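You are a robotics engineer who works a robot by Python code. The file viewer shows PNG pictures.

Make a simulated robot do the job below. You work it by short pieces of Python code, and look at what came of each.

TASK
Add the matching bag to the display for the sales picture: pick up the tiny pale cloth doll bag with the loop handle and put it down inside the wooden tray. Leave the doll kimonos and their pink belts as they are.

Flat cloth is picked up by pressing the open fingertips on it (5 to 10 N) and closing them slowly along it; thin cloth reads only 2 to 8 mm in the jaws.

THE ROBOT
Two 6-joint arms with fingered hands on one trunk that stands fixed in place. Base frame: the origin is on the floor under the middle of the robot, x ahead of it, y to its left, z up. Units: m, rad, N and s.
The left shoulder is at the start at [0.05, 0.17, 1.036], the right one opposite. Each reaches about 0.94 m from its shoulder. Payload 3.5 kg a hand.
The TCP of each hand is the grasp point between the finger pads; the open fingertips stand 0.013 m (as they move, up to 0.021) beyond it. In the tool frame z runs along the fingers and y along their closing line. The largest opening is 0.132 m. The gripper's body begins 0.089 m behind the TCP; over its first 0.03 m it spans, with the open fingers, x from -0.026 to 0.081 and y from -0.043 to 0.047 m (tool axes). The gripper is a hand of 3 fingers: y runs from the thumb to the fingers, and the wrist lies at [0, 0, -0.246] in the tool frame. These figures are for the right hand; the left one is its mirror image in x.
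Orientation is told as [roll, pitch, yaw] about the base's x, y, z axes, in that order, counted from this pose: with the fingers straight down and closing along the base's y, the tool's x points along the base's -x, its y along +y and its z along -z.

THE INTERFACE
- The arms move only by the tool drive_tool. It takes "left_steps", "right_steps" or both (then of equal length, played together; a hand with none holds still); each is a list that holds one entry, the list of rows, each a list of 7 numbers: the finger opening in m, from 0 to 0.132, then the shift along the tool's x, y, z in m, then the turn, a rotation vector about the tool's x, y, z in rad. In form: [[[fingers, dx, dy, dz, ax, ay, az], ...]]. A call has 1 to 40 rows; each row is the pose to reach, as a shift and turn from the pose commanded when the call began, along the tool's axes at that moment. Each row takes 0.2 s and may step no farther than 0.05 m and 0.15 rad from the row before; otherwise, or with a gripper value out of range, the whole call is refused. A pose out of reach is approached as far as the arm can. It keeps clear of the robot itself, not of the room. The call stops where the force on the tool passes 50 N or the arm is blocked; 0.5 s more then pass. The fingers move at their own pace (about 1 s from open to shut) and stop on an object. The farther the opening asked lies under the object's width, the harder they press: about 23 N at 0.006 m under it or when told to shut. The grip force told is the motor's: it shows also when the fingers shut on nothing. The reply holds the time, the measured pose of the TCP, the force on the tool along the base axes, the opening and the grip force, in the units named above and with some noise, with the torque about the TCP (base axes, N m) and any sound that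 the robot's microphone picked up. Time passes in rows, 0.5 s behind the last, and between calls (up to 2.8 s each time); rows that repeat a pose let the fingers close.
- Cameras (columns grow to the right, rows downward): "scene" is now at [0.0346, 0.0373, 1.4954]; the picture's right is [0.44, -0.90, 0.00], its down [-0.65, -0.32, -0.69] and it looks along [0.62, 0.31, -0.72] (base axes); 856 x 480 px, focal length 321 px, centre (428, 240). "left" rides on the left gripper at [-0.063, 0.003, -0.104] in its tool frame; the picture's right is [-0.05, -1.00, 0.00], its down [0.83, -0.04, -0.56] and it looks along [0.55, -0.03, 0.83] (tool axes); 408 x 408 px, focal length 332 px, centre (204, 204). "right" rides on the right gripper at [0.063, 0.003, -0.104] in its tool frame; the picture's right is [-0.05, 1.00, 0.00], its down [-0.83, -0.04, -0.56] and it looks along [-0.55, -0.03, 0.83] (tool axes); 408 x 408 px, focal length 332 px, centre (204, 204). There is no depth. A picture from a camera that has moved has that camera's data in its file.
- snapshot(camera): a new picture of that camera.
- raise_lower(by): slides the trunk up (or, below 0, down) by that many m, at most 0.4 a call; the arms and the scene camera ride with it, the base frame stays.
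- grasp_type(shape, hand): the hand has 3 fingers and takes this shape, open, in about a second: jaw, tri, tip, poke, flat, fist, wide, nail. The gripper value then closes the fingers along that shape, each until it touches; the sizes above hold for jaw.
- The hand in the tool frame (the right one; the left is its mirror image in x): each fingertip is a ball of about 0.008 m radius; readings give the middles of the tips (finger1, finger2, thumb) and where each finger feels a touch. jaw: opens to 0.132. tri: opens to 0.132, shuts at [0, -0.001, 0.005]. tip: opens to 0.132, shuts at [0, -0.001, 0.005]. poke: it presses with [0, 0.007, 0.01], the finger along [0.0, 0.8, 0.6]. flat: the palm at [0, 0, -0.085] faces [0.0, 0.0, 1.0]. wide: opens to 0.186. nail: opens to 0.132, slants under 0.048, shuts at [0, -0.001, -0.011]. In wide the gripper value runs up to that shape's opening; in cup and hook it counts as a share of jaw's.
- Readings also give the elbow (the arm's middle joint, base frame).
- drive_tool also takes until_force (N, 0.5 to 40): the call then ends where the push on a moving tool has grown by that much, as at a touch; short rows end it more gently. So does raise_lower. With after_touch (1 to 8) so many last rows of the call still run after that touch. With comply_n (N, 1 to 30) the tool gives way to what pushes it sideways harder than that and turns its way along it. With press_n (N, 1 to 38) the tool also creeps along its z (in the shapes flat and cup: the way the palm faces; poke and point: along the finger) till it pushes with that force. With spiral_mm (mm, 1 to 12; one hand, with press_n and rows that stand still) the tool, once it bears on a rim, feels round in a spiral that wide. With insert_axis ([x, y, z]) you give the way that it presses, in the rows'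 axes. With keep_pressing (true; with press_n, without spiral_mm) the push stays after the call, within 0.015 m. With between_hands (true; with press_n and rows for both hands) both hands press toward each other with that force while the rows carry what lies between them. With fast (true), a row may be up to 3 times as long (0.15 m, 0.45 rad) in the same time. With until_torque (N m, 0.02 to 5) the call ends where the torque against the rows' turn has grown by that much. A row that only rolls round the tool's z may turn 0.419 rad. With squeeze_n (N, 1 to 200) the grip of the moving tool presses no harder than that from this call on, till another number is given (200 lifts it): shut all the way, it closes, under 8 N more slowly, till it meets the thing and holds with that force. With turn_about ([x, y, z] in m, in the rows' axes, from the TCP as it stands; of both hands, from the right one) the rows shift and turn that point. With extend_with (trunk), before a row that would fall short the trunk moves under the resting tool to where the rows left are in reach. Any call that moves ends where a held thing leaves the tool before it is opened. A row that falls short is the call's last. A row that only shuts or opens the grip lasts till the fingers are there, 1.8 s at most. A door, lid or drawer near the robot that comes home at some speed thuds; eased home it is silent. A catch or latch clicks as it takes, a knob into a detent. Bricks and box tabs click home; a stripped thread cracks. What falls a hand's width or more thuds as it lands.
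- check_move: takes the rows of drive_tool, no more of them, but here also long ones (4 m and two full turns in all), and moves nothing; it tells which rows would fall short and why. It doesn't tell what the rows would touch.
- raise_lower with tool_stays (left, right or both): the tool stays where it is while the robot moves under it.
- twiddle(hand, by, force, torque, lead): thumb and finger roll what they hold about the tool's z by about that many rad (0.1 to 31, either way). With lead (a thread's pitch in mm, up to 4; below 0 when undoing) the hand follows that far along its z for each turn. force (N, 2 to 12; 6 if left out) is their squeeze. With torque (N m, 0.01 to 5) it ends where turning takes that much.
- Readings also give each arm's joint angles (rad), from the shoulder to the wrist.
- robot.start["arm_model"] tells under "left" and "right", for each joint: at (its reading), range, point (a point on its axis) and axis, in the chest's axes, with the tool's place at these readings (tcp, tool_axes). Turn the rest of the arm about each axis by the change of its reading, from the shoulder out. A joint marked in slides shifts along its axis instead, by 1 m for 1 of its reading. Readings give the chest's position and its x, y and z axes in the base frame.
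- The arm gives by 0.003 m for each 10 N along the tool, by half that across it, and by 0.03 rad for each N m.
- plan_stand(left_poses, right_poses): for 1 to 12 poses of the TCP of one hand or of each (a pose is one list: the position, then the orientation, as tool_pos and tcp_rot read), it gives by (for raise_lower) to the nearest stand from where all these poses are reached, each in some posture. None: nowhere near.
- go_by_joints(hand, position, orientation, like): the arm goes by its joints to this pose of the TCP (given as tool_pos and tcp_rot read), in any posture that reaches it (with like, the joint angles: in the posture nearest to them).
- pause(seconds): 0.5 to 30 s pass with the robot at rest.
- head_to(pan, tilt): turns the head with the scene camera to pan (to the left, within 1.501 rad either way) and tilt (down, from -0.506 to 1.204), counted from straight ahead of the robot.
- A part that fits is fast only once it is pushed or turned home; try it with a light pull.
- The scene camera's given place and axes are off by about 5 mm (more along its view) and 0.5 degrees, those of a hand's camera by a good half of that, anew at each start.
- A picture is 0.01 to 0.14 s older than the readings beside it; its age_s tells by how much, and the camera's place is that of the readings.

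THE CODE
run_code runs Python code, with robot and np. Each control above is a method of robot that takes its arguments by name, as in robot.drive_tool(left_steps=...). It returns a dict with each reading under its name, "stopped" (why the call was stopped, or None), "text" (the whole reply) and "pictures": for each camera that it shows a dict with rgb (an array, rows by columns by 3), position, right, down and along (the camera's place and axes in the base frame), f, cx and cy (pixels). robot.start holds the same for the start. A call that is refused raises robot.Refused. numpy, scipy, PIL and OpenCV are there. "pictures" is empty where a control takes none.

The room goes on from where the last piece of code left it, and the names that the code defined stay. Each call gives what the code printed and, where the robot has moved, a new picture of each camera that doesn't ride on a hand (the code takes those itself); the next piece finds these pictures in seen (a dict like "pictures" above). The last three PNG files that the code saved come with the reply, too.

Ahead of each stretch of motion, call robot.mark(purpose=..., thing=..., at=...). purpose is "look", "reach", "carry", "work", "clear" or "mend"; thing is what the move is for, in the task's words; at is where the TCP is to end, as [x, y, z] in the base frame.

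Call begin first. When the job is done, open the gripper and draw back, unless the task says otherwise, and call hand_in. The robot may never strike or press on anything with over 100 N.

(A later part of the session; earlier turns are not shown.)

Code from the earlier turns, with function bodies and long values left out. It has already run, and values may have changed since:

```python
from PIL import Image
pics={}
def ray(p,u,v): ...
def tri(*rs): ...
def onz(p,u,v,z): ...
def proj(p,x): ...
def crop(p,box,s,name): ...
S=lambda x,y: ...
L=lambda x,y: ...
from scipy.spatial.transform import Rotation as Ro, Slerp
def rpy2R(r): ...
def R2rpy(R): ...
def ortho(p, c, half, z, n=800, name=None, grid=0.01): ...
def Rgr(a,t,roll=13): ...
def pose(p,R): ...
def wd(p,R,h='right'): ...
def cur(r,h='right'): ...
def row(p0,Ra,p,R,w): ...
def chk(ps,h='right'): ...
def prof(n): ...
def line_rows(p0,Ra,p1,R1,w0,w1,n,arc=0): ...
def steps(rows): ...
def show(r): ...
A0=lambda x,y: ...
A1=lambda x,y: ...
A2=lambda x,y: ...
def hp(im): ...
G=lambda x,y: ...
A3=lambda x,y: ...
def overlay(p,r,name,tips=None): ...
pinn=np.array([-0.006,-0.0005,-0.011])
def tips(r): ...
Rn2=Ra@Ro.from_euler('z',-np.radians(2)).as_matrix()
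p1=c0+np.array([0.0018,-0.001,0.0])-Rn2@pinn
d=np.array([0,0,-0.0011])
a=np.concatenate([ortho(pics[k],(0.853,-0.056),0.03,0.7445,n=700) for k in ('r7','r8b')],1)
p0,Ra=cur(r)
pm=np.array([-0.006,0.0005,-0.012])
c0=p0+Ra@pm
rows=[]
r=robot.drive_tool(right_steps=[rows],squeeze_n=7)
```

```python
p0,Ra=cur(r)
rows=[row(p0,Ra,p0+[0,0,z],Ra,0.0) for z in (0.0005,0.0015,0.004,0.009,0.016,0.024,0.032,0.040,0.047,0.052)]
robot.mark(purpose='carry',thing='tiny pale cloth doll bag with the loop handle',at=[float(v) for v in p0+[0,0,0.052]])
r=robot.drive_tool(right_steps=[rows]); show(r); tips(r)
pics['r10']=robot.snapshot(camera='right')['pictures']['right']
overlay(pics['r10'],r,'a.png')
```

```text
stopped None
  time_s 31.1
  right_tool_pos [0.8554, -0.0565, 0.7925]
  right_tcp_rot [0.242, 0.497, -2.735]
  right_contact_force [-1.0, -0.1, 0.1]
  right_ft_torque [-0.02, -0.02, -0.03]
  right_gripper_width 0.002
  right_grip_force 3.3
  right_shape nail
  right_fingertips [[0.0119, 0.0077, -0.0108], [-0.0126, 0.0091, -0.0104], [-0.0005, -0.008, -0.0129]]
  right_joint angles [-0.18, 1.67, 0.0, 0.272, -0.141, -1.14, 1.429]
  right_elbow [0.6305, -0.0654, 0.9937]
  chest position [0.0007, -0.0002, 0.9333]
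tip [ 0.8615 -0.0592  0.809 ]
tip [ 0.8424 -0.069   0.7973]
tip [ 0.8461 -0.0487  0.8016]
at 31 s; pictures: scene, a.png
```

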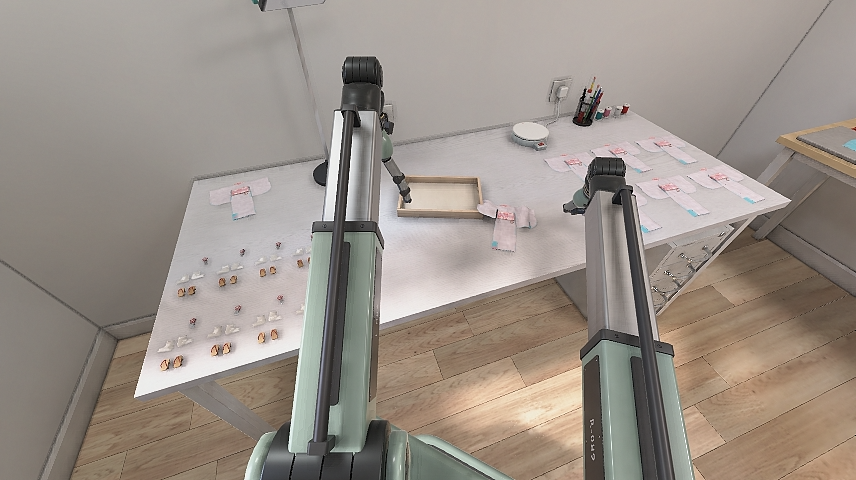

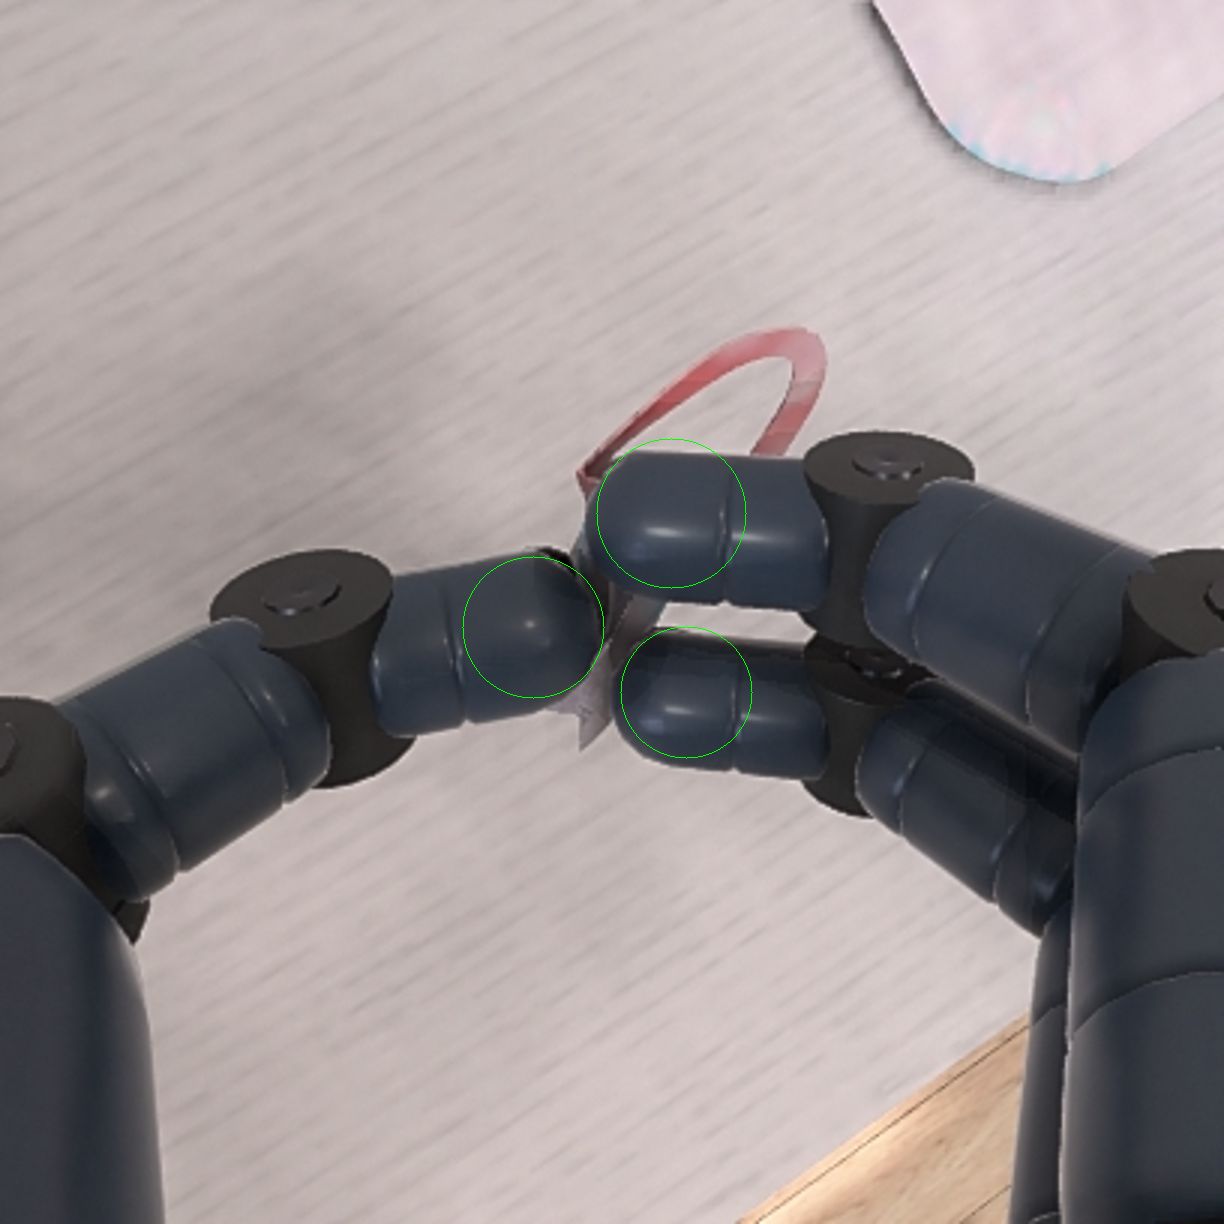

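```python
sc=robot.snapshot(camera='scene')['pictures']['scene']; pics['s2']=sc
print(sc['position'],sc['along'])
print('bag by scene',onz(pics['scene'],572,251.5,0.746))
crop(sc,(385,160,545,260),8,'a.png')
ortho(sc,(0.78,0.28),0.25,0.7395,n=1000,name='b.png',grid=0.05)
lp=robot.snapshot(camera='left')['pictures']['left']
Image.fromarray(lp['rgb']).resize((816,816),Image.LANCZOS).save('c.png')
```

```text
[0.0347 0.0374 1.3934] [ 0.6216  0.3072 -0.7206]
bag by scene [ 0.83659321 -0.06966626  0.746     ]
at 31 s; pictures: a.png, b.png, c.png
```

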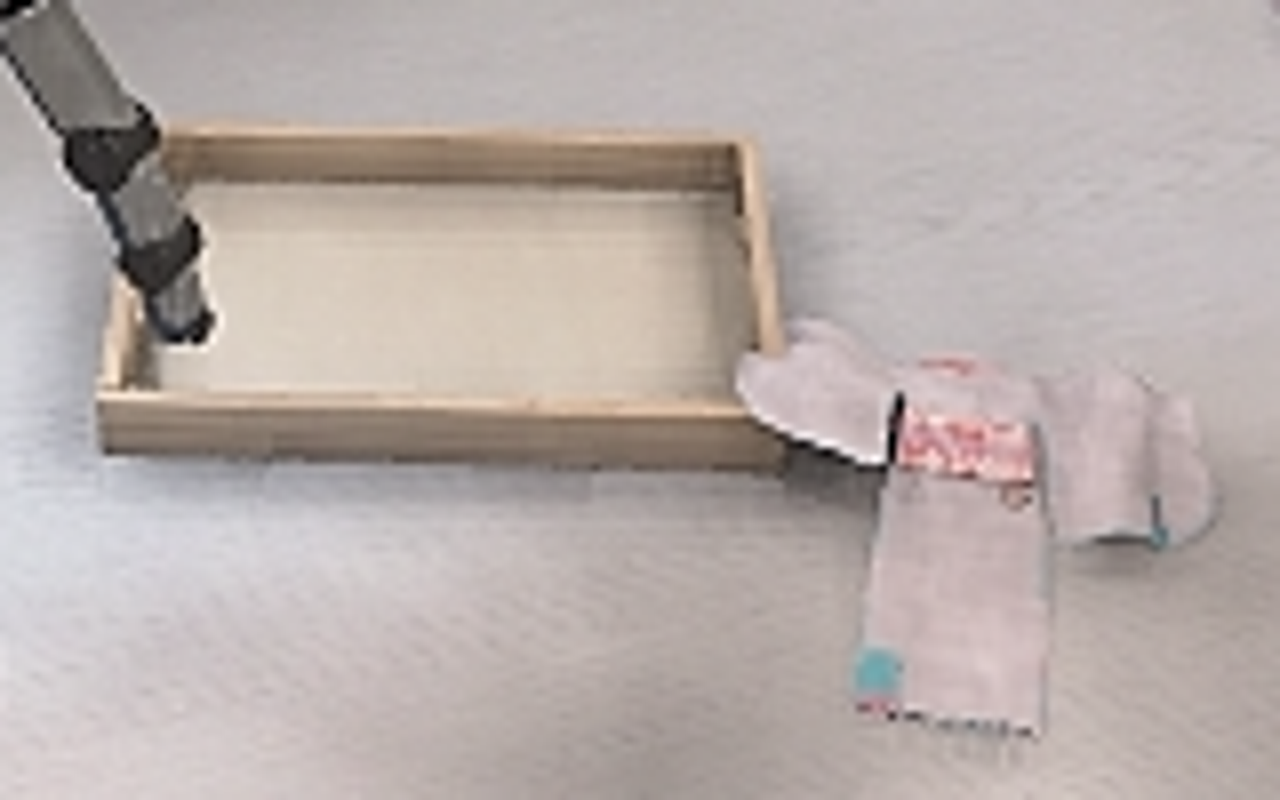

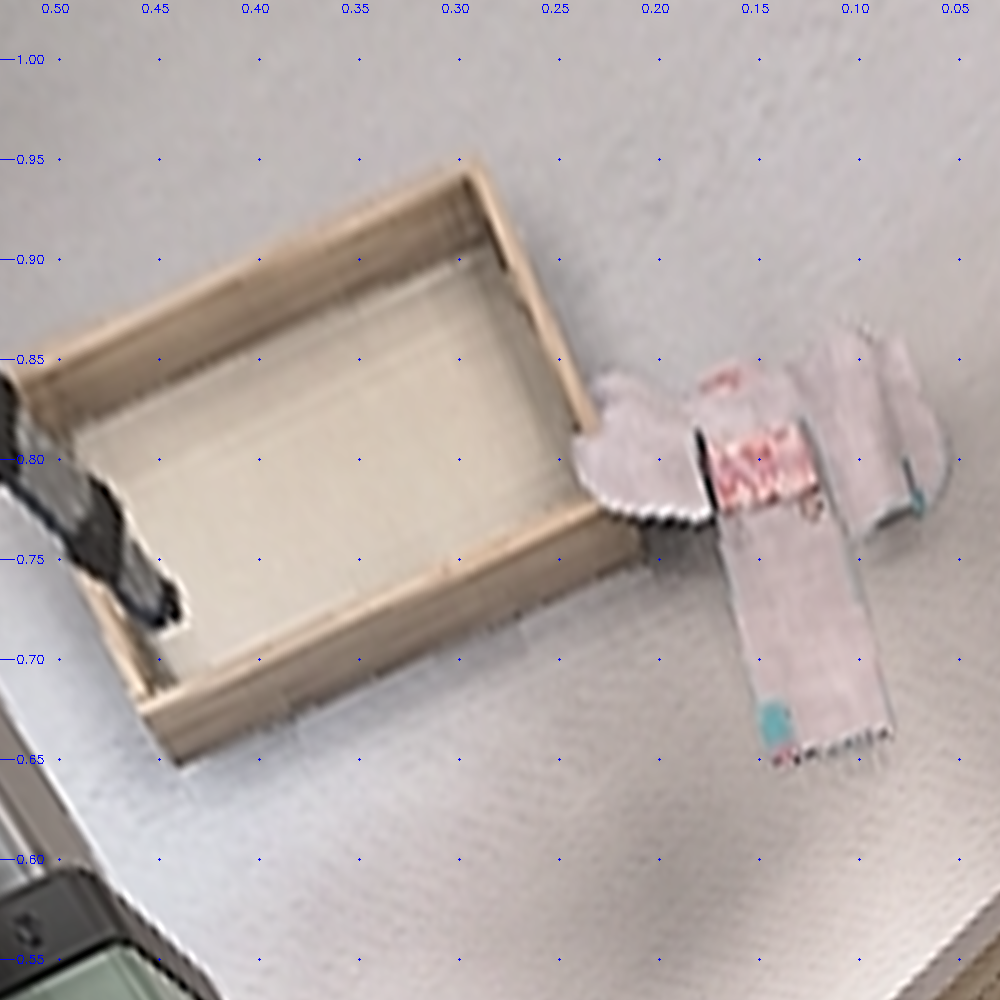

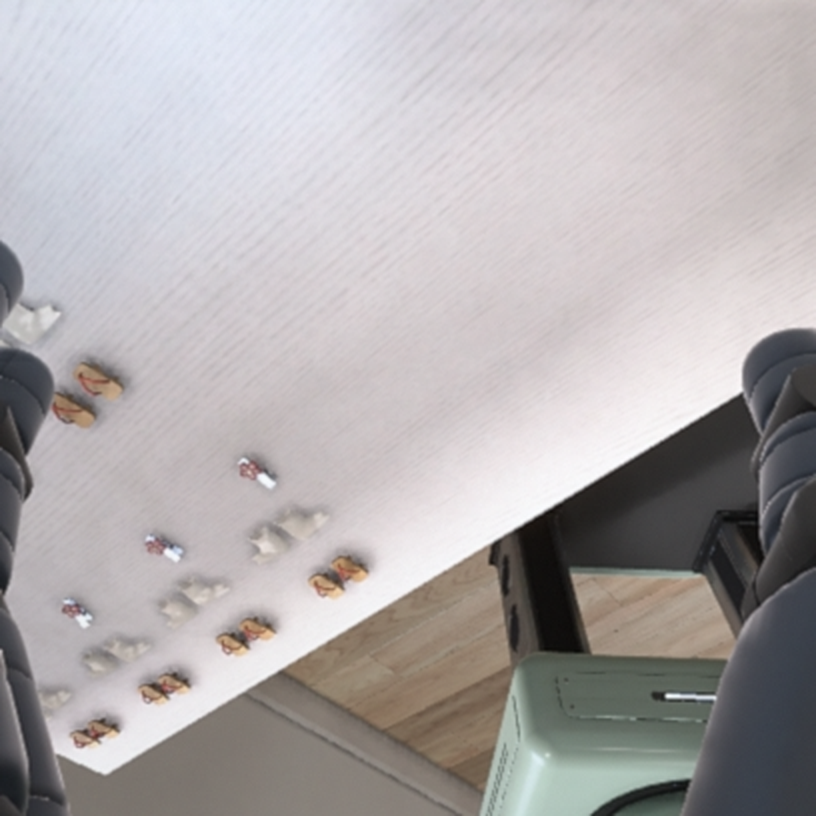

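```python
p0,Ra=cur(r)
Rp=Rgr(36.5,59,10)
Cp=np.array([0.765,0.357,0.757])
pov=Cp+[0,0,0.040]-Rp@pm
rv=Ro.from_matrix(Ra.T@Rp).as_rotvec()
rows=[]
n=17
for k,s in enumerate(prof(n)):
    p=p0+(pov-p0)*s+np.array([0,0,0.048*np.sin(np.pi*(k+1)/n)])
    rows.append(row(p0,Ra,p,Ra@Ro.from_rotvec(rv*s).as_matrix(),0.0))
c=robot.check_move(right_steps=[rows+[row(p0,Ra,Cp-[0,0,0.006]-Rp@pm,Rp,0.0)]])['text'];print(pov,wd(pov+[0,0,0.06],Rp),steps(rows),c)
robot.mark(purpose='carry',thing='tiny pale cloth doll bag, to the wooden tray',at=[float(v) for v in Cp-Rp@pm])
if c.startswith('every row') and steps(rows)[0]<0.05:
    r=robot.drive_tool(right_steps=[rows]); show(r); tips(r)
    pics['r11']=robot.snapshot(camera='right')['pictures']['right']
    overlay(pics['r11'],r,'a.png')
    crop(robot.snapshot(camera='scene')['pictures']['scene'],(385,140,545,260),8,'b.png')
```

```text
[0.77476626 0.36613532 0.79580999] (np.float64(0.691), np.float64(0.693)) (np.float64(0.0315), np.float64(0.053)) every row is in reach
right fingertips at the last pose, as now bent (base frame): [[0.775, 0.36, 0.768], [0.768, 0.349, 0.748], [0.759, 0.366, 0.756]]
stopped None
  time_s 34.9
  right_tool_pos [0.773, 0.3669, 0.7964]
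  right_tcp_rot [0.279, 1.0, -2.179]
  right_contact_force [0.2, -0.5, 0.6]
  right_ft_torque [0.02, 0.0, 0.01]
  right_gripper_width 0.0021
  right_grip_force 3.4
  right_shape nail
  right_fingertips [[0.0119, 0.0077, -0.0108], [-0.0128, 0.0085, -0.0118], [-0.0005, -0.008, -0.0129]]
  right_joint angles [-0.639, 1.557, 0.0, 0.269, 0.0, -0.532, 1.398]
  right_elbow [0.5238, 0.179, 0.9259]
  chest position [0.0006, 0.0001, 0.9333]
tip [0.7743 0.361  0.8132]
tip [0.7665 0.349  0.793 ]
tip [0.7587 0.3661 0.8015]
at 35 s; pictures: scene, a.png, b.png
```

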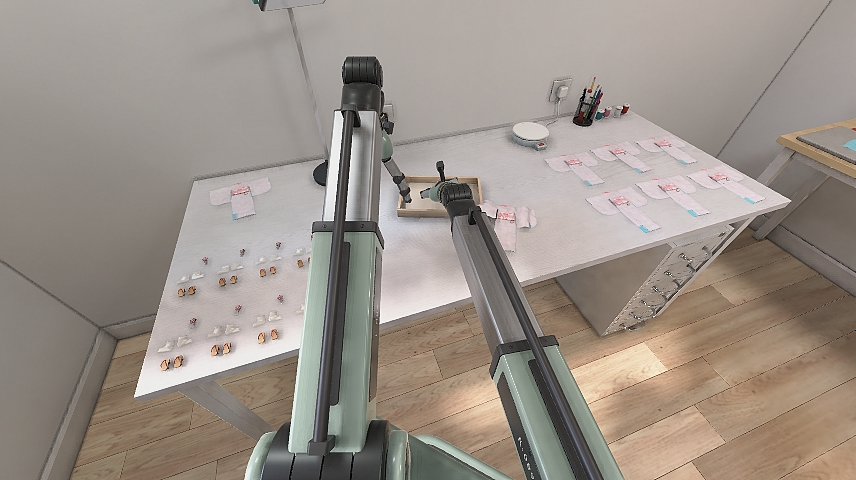

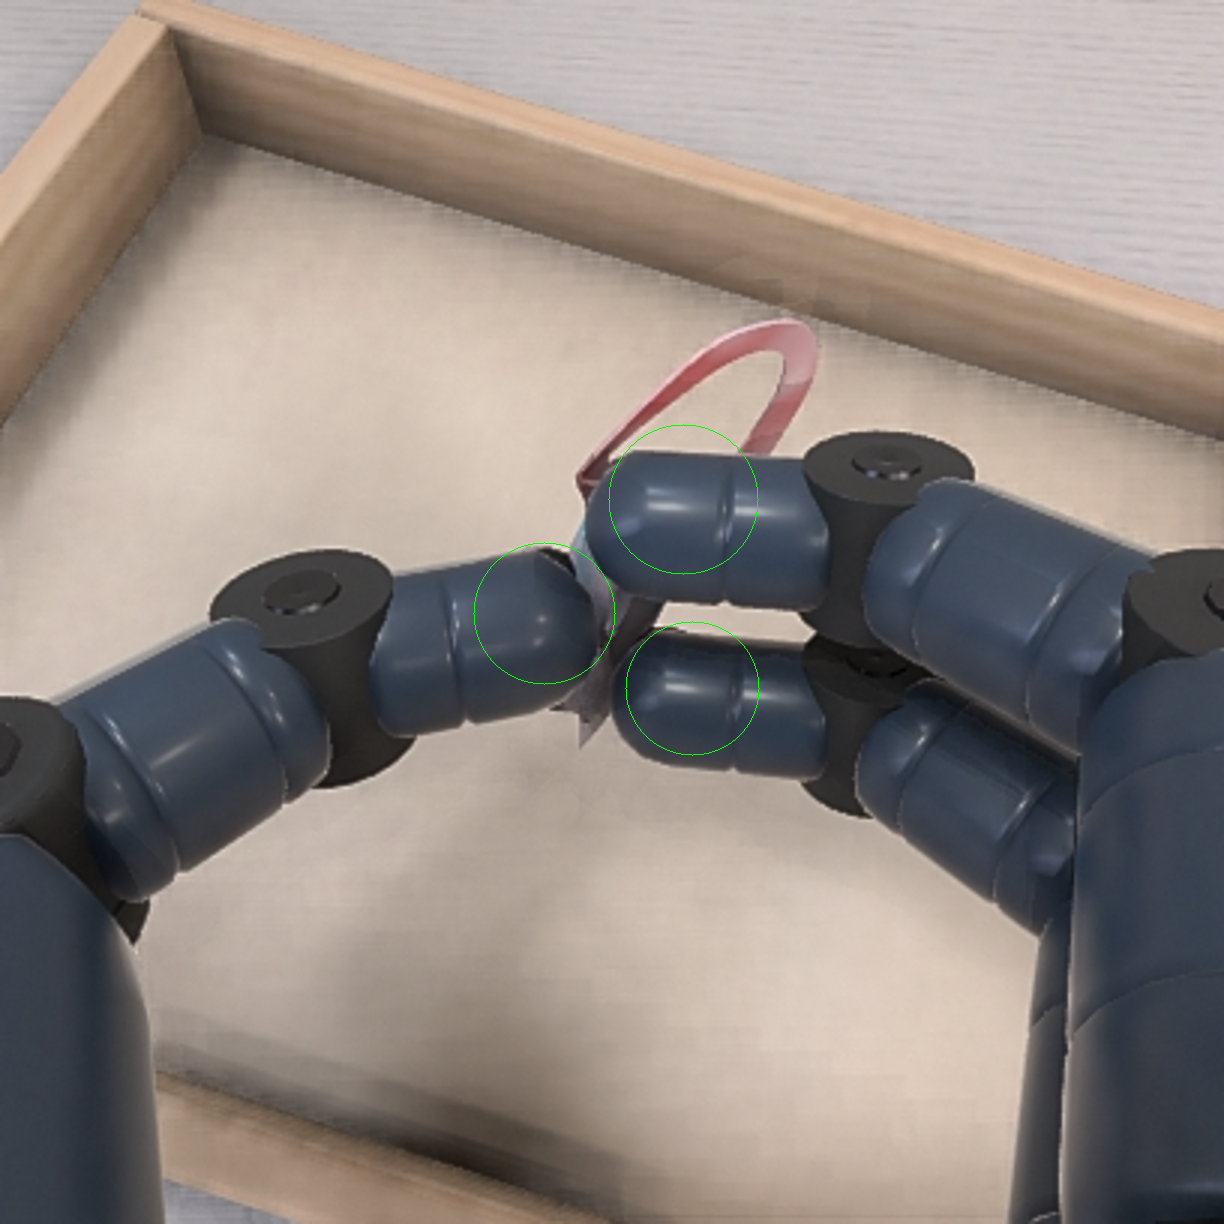

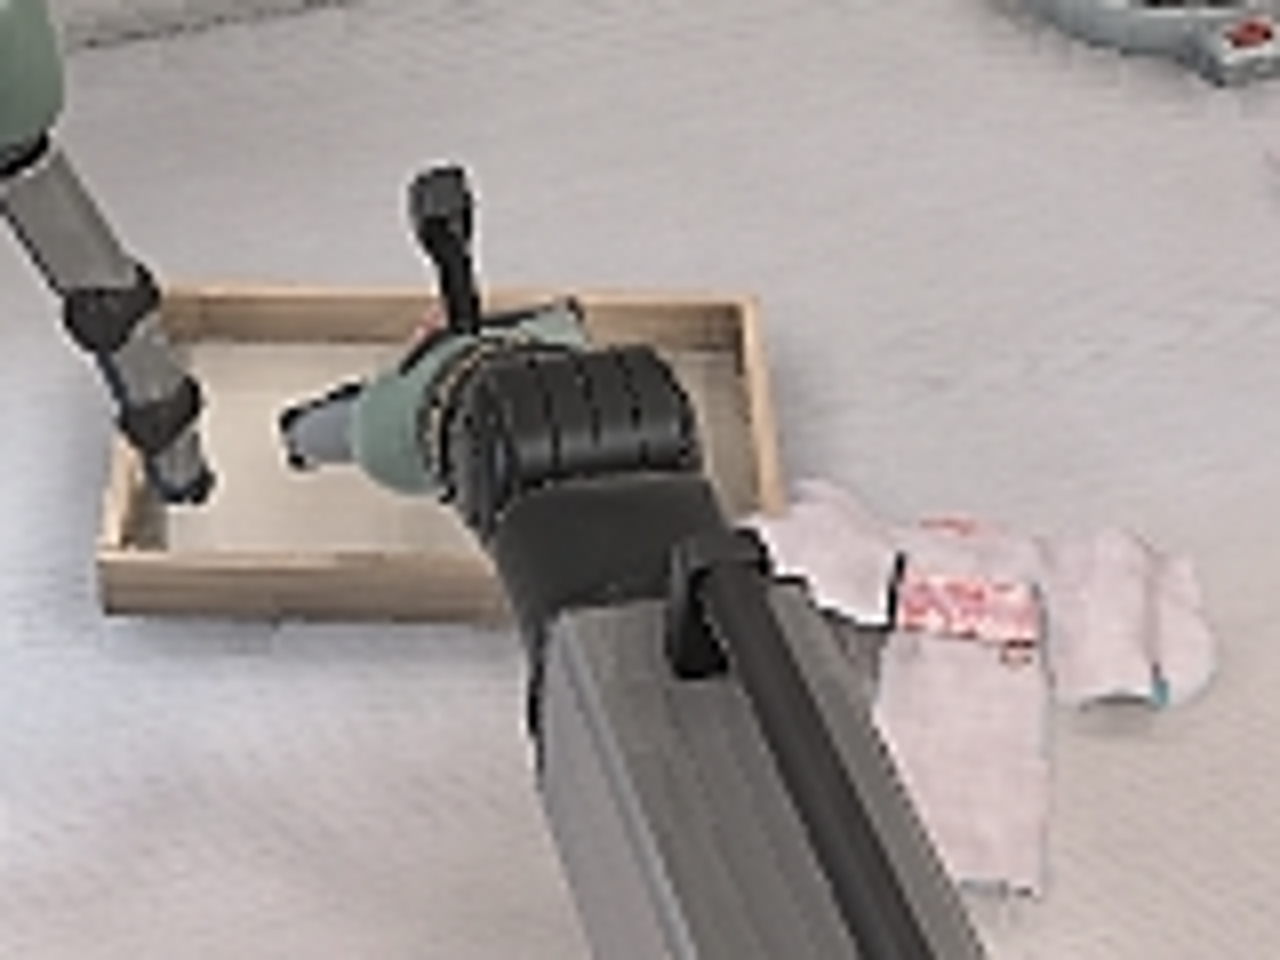

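```python
H=lambda x,y:(x/3,y/3)
P=pics['r11']
T2=lambda x,y:(385+x/8,160+y/8)
print('far-left top',tri(ray(P,*H(145,0)),ray(pics['s2'],*T2(160,120))))
for z in (0.765,0.77,0.775):
    top=onz(P,*H(170,25),z)
    o,d=ray(P,*H(205,133)); s=np.linalg.norm((top-o)[:2])/np.linalg.norm(d[:2]); 
    ni=[onz(P,*H(*q),z) for q in ((160,1075),(580,1222))]; no=onz(P,*H(165,1180),z)
    dv=(ni[1]-ni[0]);dv/=np.linalg.norm(dv);nn=np.array([-dv[1],dv[0],0])
    c0=cur(r)[0]+cur(r)[1]@pm
    print(z,'corner',top.round(3),'floor',(o+s*d).round(4),'pinch from inner near wall',((c0-ni[0])@nn).round(4),'outer',((c0-no)@nn).round(4),'far',((top-c0)@nn).round(4),nn.round(3),'near outer vs scene',((no-np.array([0.703,0.3255,z]))@nn).round(4))
```

```text
far-left top (array([0.80795044, 0.50588955, 0.77462769]), [np.float64(0.0031128270544125724), np.float64(0.0031128270544126054)])
0.765 corner [0.817 0.515 0.765] floor [0.8168 0.5145 0.74  ] pinch from inner near wall 0.0587 outer 0.0685 far 0.1104 [0.921 0.391 0.   ] near outer vs scene -0.0005
0.77 corner [0.813 0.508 0.77 ] floor [0.8133 0.5081 0.7459] pinch from inner near wall 0.0582 outer 0.0677 far 0.1047 [0.921 0.391 0.   ] near outer vs scene 0.0003
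0.775 corner [0.81  0.502 0.775] floor [0.8099 0.5017 0.7518] pinch from inner near wall 0.0578 outer 0.0669 far 0.099 [0.921 0.391 0.   ] near outer vs scene 0.0012
at 35 s; pictures: none, as the robot has not moved
```

```python
p0,Ra=cur(r)
zs=[0.004,0.009,0.014,0.019,0.024,0.028,0.031,0.0335,0.0355,0.037]
rows=[row(p0,Ra,p0+np.array([0.002,0.001,0])*min(1,z/0.02)-[0,0,z],Ra,0.0) for z in zs]
c=robot.check_move(right_steps=[rows])['text'];print(c)
robot.mark(purpose='carry',thing='tiny pale cloth doll bag, into the wooden tray',at=[float(v) for v in p0+[0.002,0.001,-0.037]])
if c.startswith('every row'):
    r=robot.drive_tool(right_steps=[rows],until_force=2.5); show(r); tips(r)
    pics['r12']=robot.snapshot(camera='right')['pictures']['right']
    overlay(pics['r12'],r,'a.png')
```

```text
every row is in reach
right fingertips at the last pose, as now bent (base frame): [[0.777, 0.361, 0.777], [0.77, 0.349, 0.757], [0.761, 0.367, 0.765]]
stopped None
  time_s 37.3
  right_tool_pos [0.7759, 0.3685, 0.7589]
  right_tcp_rot [0.277, 1.0, -2.179]
  right_contact_force [-0.7, 0.5, -0.1]
  right_ft_torque [-0.01, -0.01, -0.01]
  right_gripper_width 0.0021
  right_grip_force 3.5
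  right_shape nail
  right_fingertips [[0.0119, 0.0077, -0.0108], [-0.0128, 0.0085, -0.0118], [-0.0005, -0.008, -0.0129]]
  right_joint angles [-0.637, 1.504, 0.0, 0.274, 0.003, -0.48, 1.395]
  right_elbow [0.5256, 0.1822, 0.8973]
  chest position [0.0006, 0.0001, 0.9333]
tip [0.7772 0.3626 0.7757]
tip [0.7694 0.3506 0.7555]
tip [0.7616 0.3676 0.764 ]
at 37 s; pictures: scene, a.png
```

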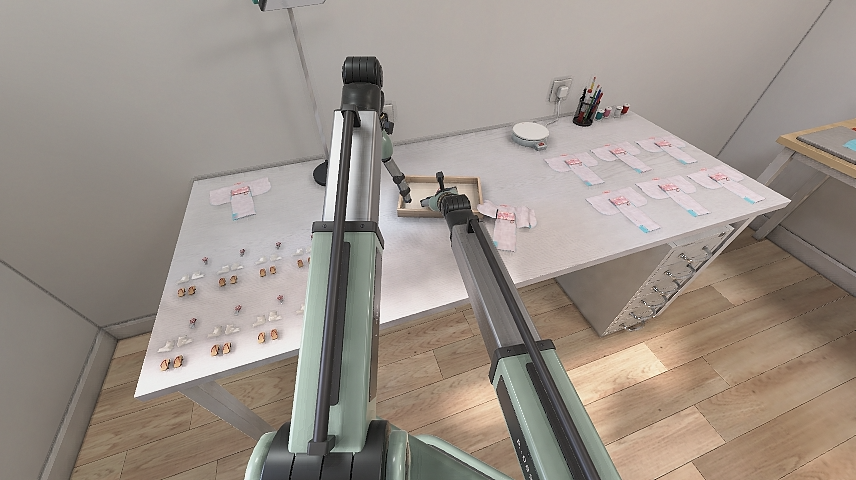

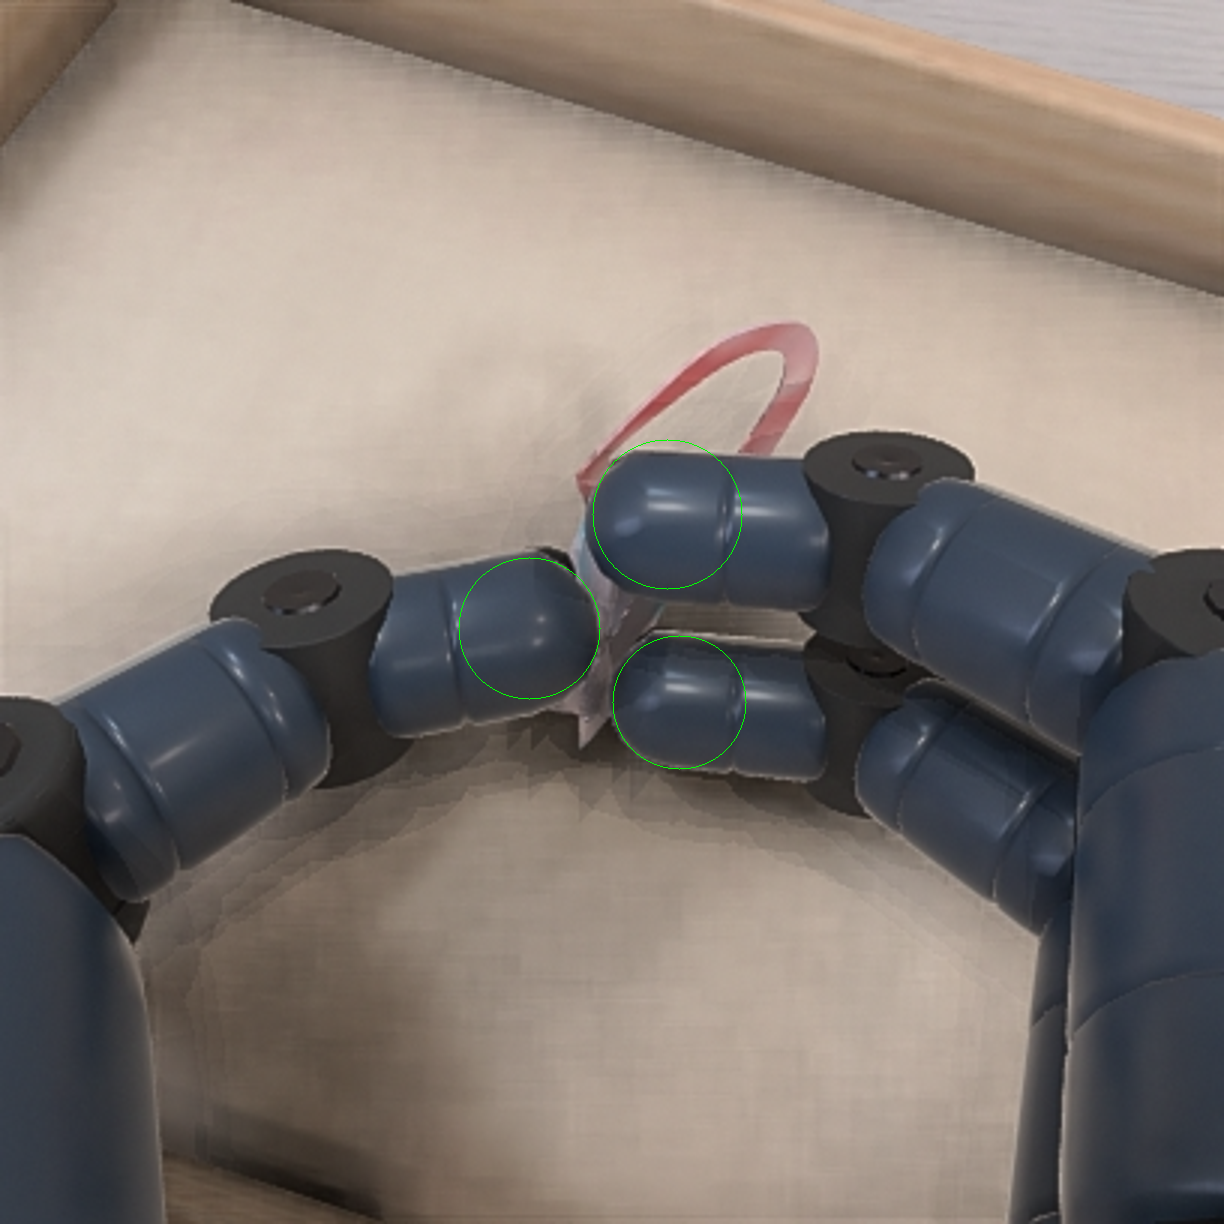

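```python
p0,Ra=cur(r)
robot.mark(purpose='clear',thing='tiny pale cloth doll bag in the wooden tray',at=[float(v) for v in p0])
rows=[[w,0,0,0,0,0,0] for w in (0.010,0.020,0.032,0.046)]
r=robot.drive_tool(right_steps=[rows]); show(r); tips(r)
pics['r13']=robot.snapshot(camera='right')['pictures']['right']
overlay(pics['r13'],r,'a.png')
```

```text
stopped None
  time_s 40.0
  right_tool_pos [0.7758, 0.3686, 0.7588]
  right_tcp_rot [0.277, 1.0, -2.179]
  right_contact_force [0.1, 0.5, 0.4]
  right_mean force [0.13, -0.01, 0.2]
  right_ft_torque [-0.01, -0.04, 0.02]
  right_gripper_width 0.0471
  right_grip_force 0.0
  right_shape nail
  right_fingertips [[0.0117, 0.0313, -0.0105], [-0.0111, 0.0305, -0.0101], [-0.0007, -0.0315, -0.0119]]
  right_joint angles [-0.637, 1.504, 0.0, 0.274, 0.003, -0.48, 1.395]
  right_elbow [0.5256, 0.1822, 0.8973]
  chest position [0.0006, 0.0001, 0.9333]
tip [0.7928 0.3453 0.7787]
tip [0.7855 0.336  0.7592]
tip [0.7467 0.3855 0.7597]
at 40 s; pictures: scene, a.png
```

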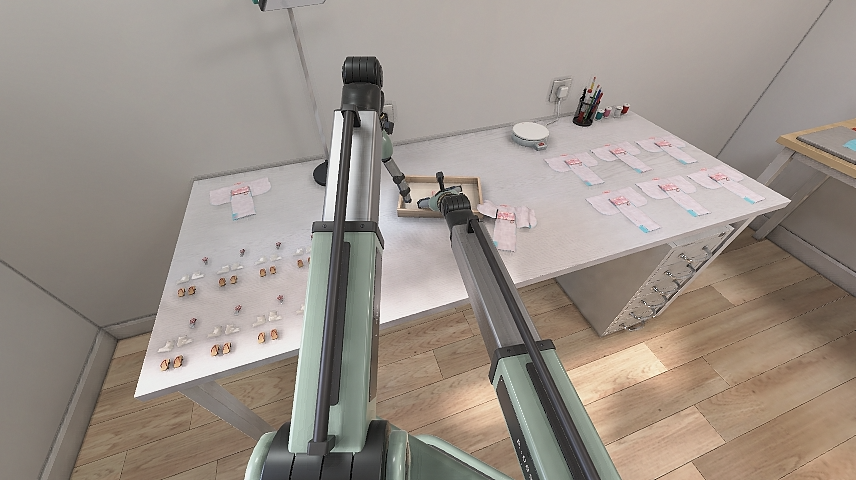

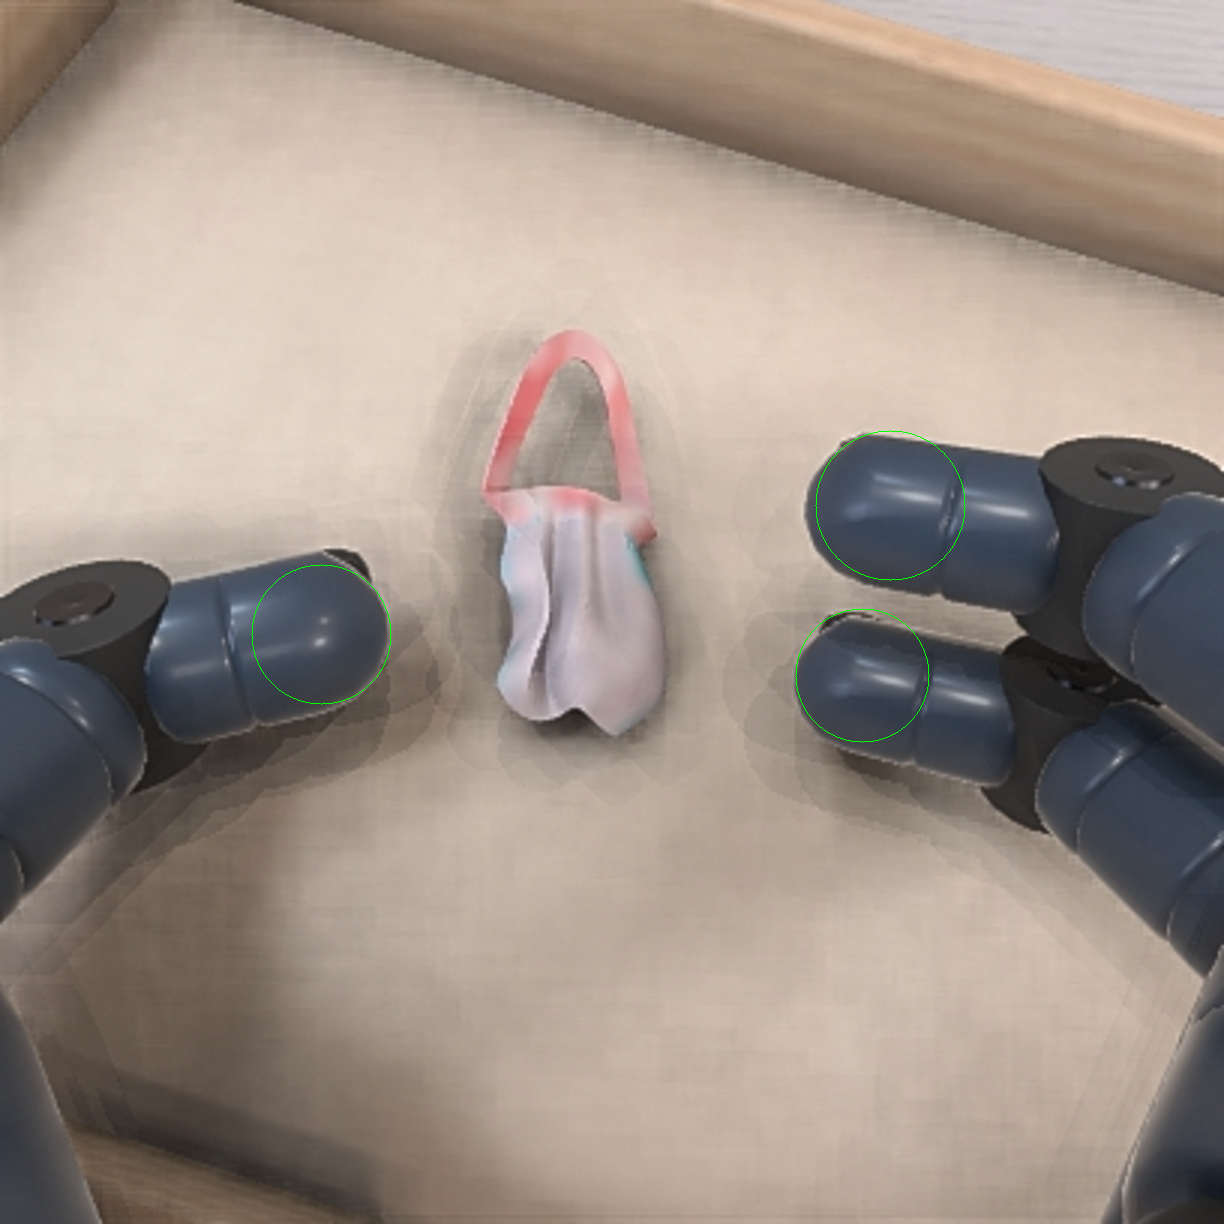

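```python
p0,Ra=cur(r)
Re=Rgr(26,55,6)
pe=np.array([0.745,0.17,0.90])
rv=Ro.from_matrix(Ra.T@Re).as_rotvec()
c1=p0+np.array([-0.008,-0.006,0.12])
rows=[]
for s in prof(13):
    p=(1-s)**2*p0+2*s*(1-s)*c1+s*s*pe
    u=np.clip((s-0.15)/0.85,0,1)
    w=0.046 if u<0.08 else 0.046+(0.132-0.046)*min(1,u*1.2)
    rows.append(row(p0,Ra,p,Ra@Ro.from_rotvec(rv*u).as_matrix(),w))
c=robot.check_move(right_steps=[rows])['text'];print(steps(rows),c)
robot.mark(purpose='clear',thing='tiny pale cloth doll bag in the wooden tray',at=[float(v) for v in pe])
if c.startswith('every row') and steps(rows)[0]<0.05:
    r=robot.drive_tool(right_steps=[rows]); show(r)
    s3=robot.snapshot(camera='scene')['pictures']['scene']
    crop(s3,(385,140,545,260),8,'a.png')
    Image.fromarray(robot.snapshot(camera='right')['pictures']['right']['rgb']).resize((816,816),Image.LANCZOS).save('b.png')
    Image.fromarray(np.concatenate([pics['s2']['rgb'][90:290,370:800],s3['rgb'][90:290,370:800]],0)).resize((1290,1200),Image.LANCZOS).save('c.png')
```

```text
(np.float64(0.0304), np.float64(0.026)) every row is in reach
right fingertips at the last pose, as now bent (base frame): [[0.759, 0.142, 0.918], [0.748, 0.134, 0.899], [0.721, 0.192, 0.904]]
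stopped None
  time_s 43.2
  right_tool_pos [0.7446, 0.1693, 0.8999]
  right_tcp_rot [0.157, 0.958, -2.5]
  right_contact_force [0.2, -0.4, -0.8]
  right_ft_torque [0.0, 0.03, -0.03]
  right_gripper_width 0.1319
  right_grip_force 0.0
  right_shape nail
  right_fingertips [[0.0116, 0.0742, 0.0057], [-0.0121, 0.0744, 0.0051], [0.0, -0.0751, 0.0045]]
  right_joint angles [-0.452, 1.756, 0.0, 0.161, 0.005, -0.792, 1.457]
  right_elbow [0.4748, 0.039, 1.0238]
  chest position [0.0006, -0.0001, 0.9333]
at 43 s; pictures: scene, a.png, b.png, c.png
```

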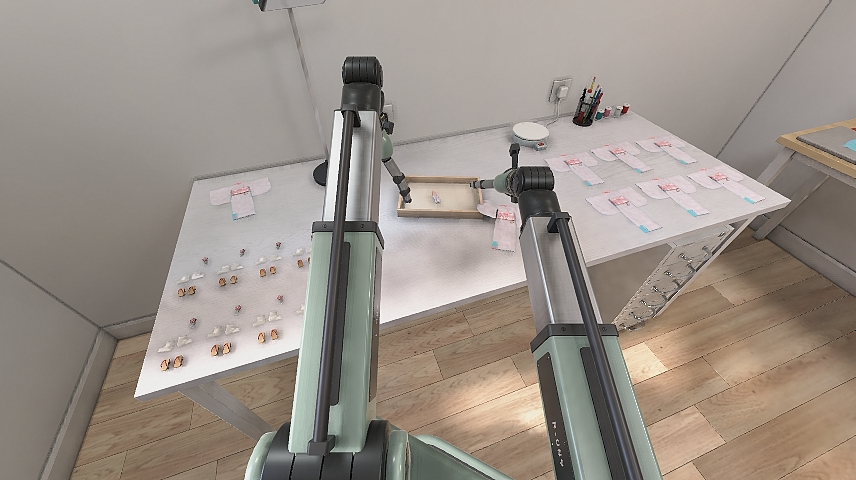

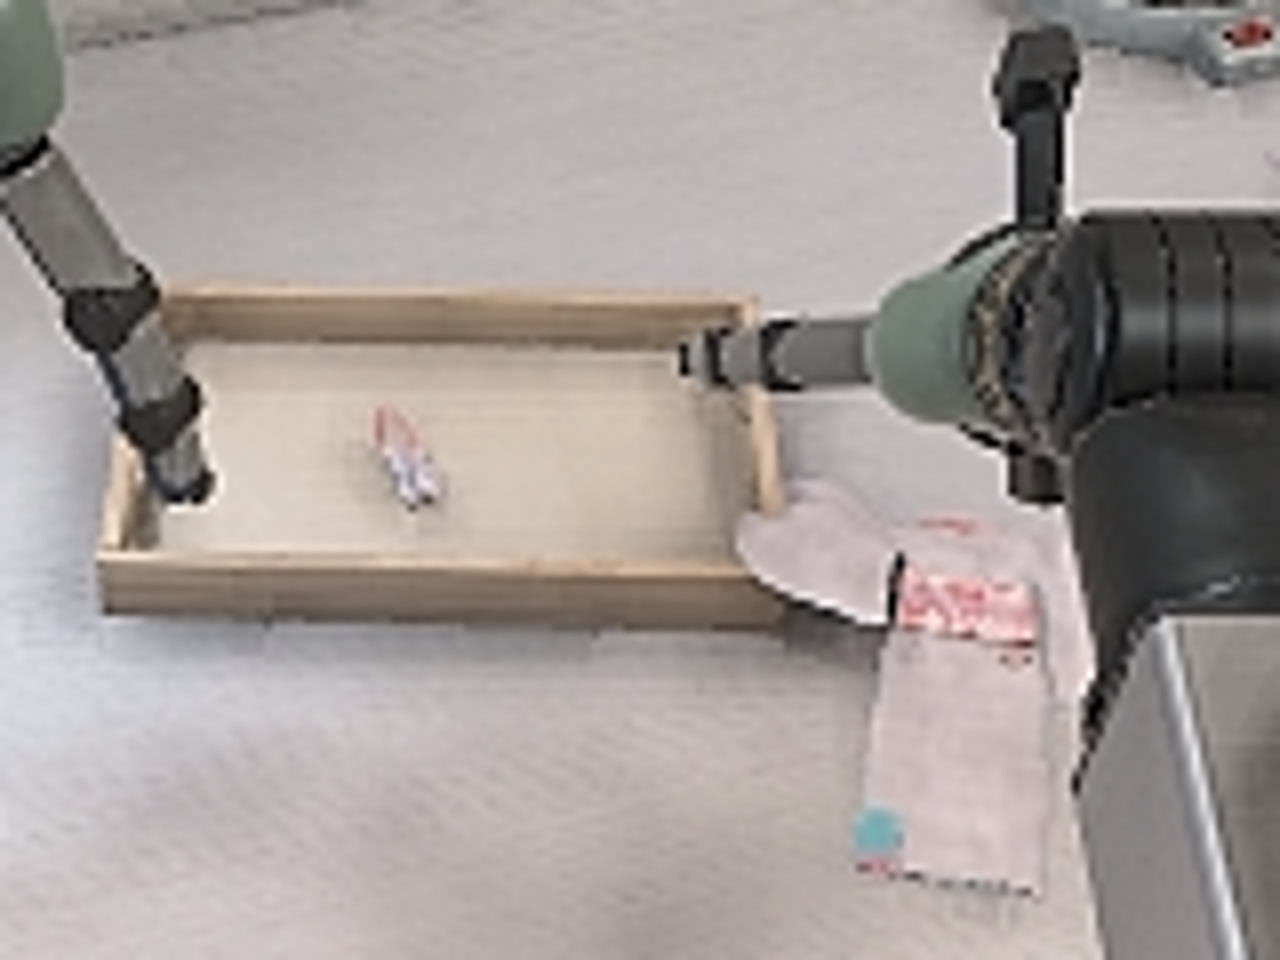

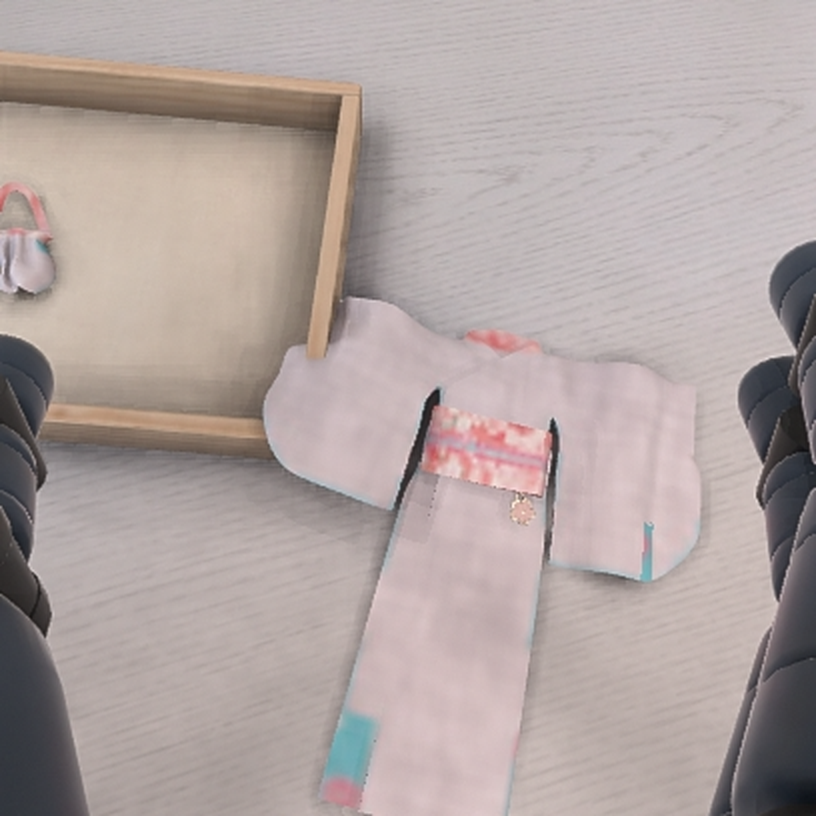

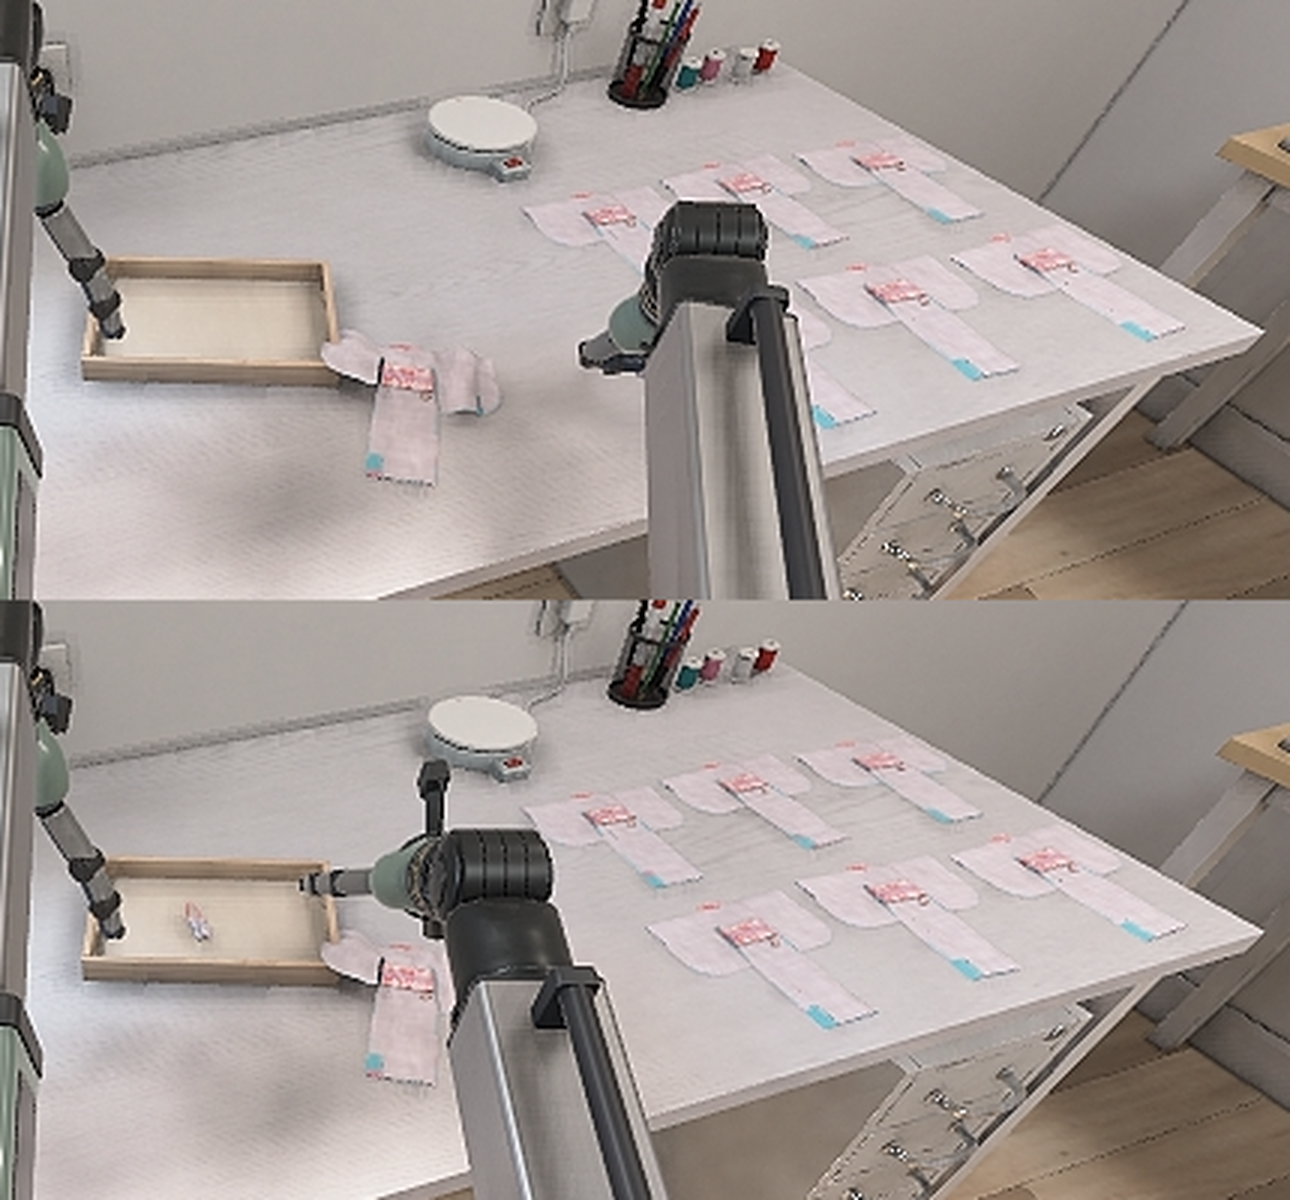

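Request:
hand_in()

```text
Handed in.
```

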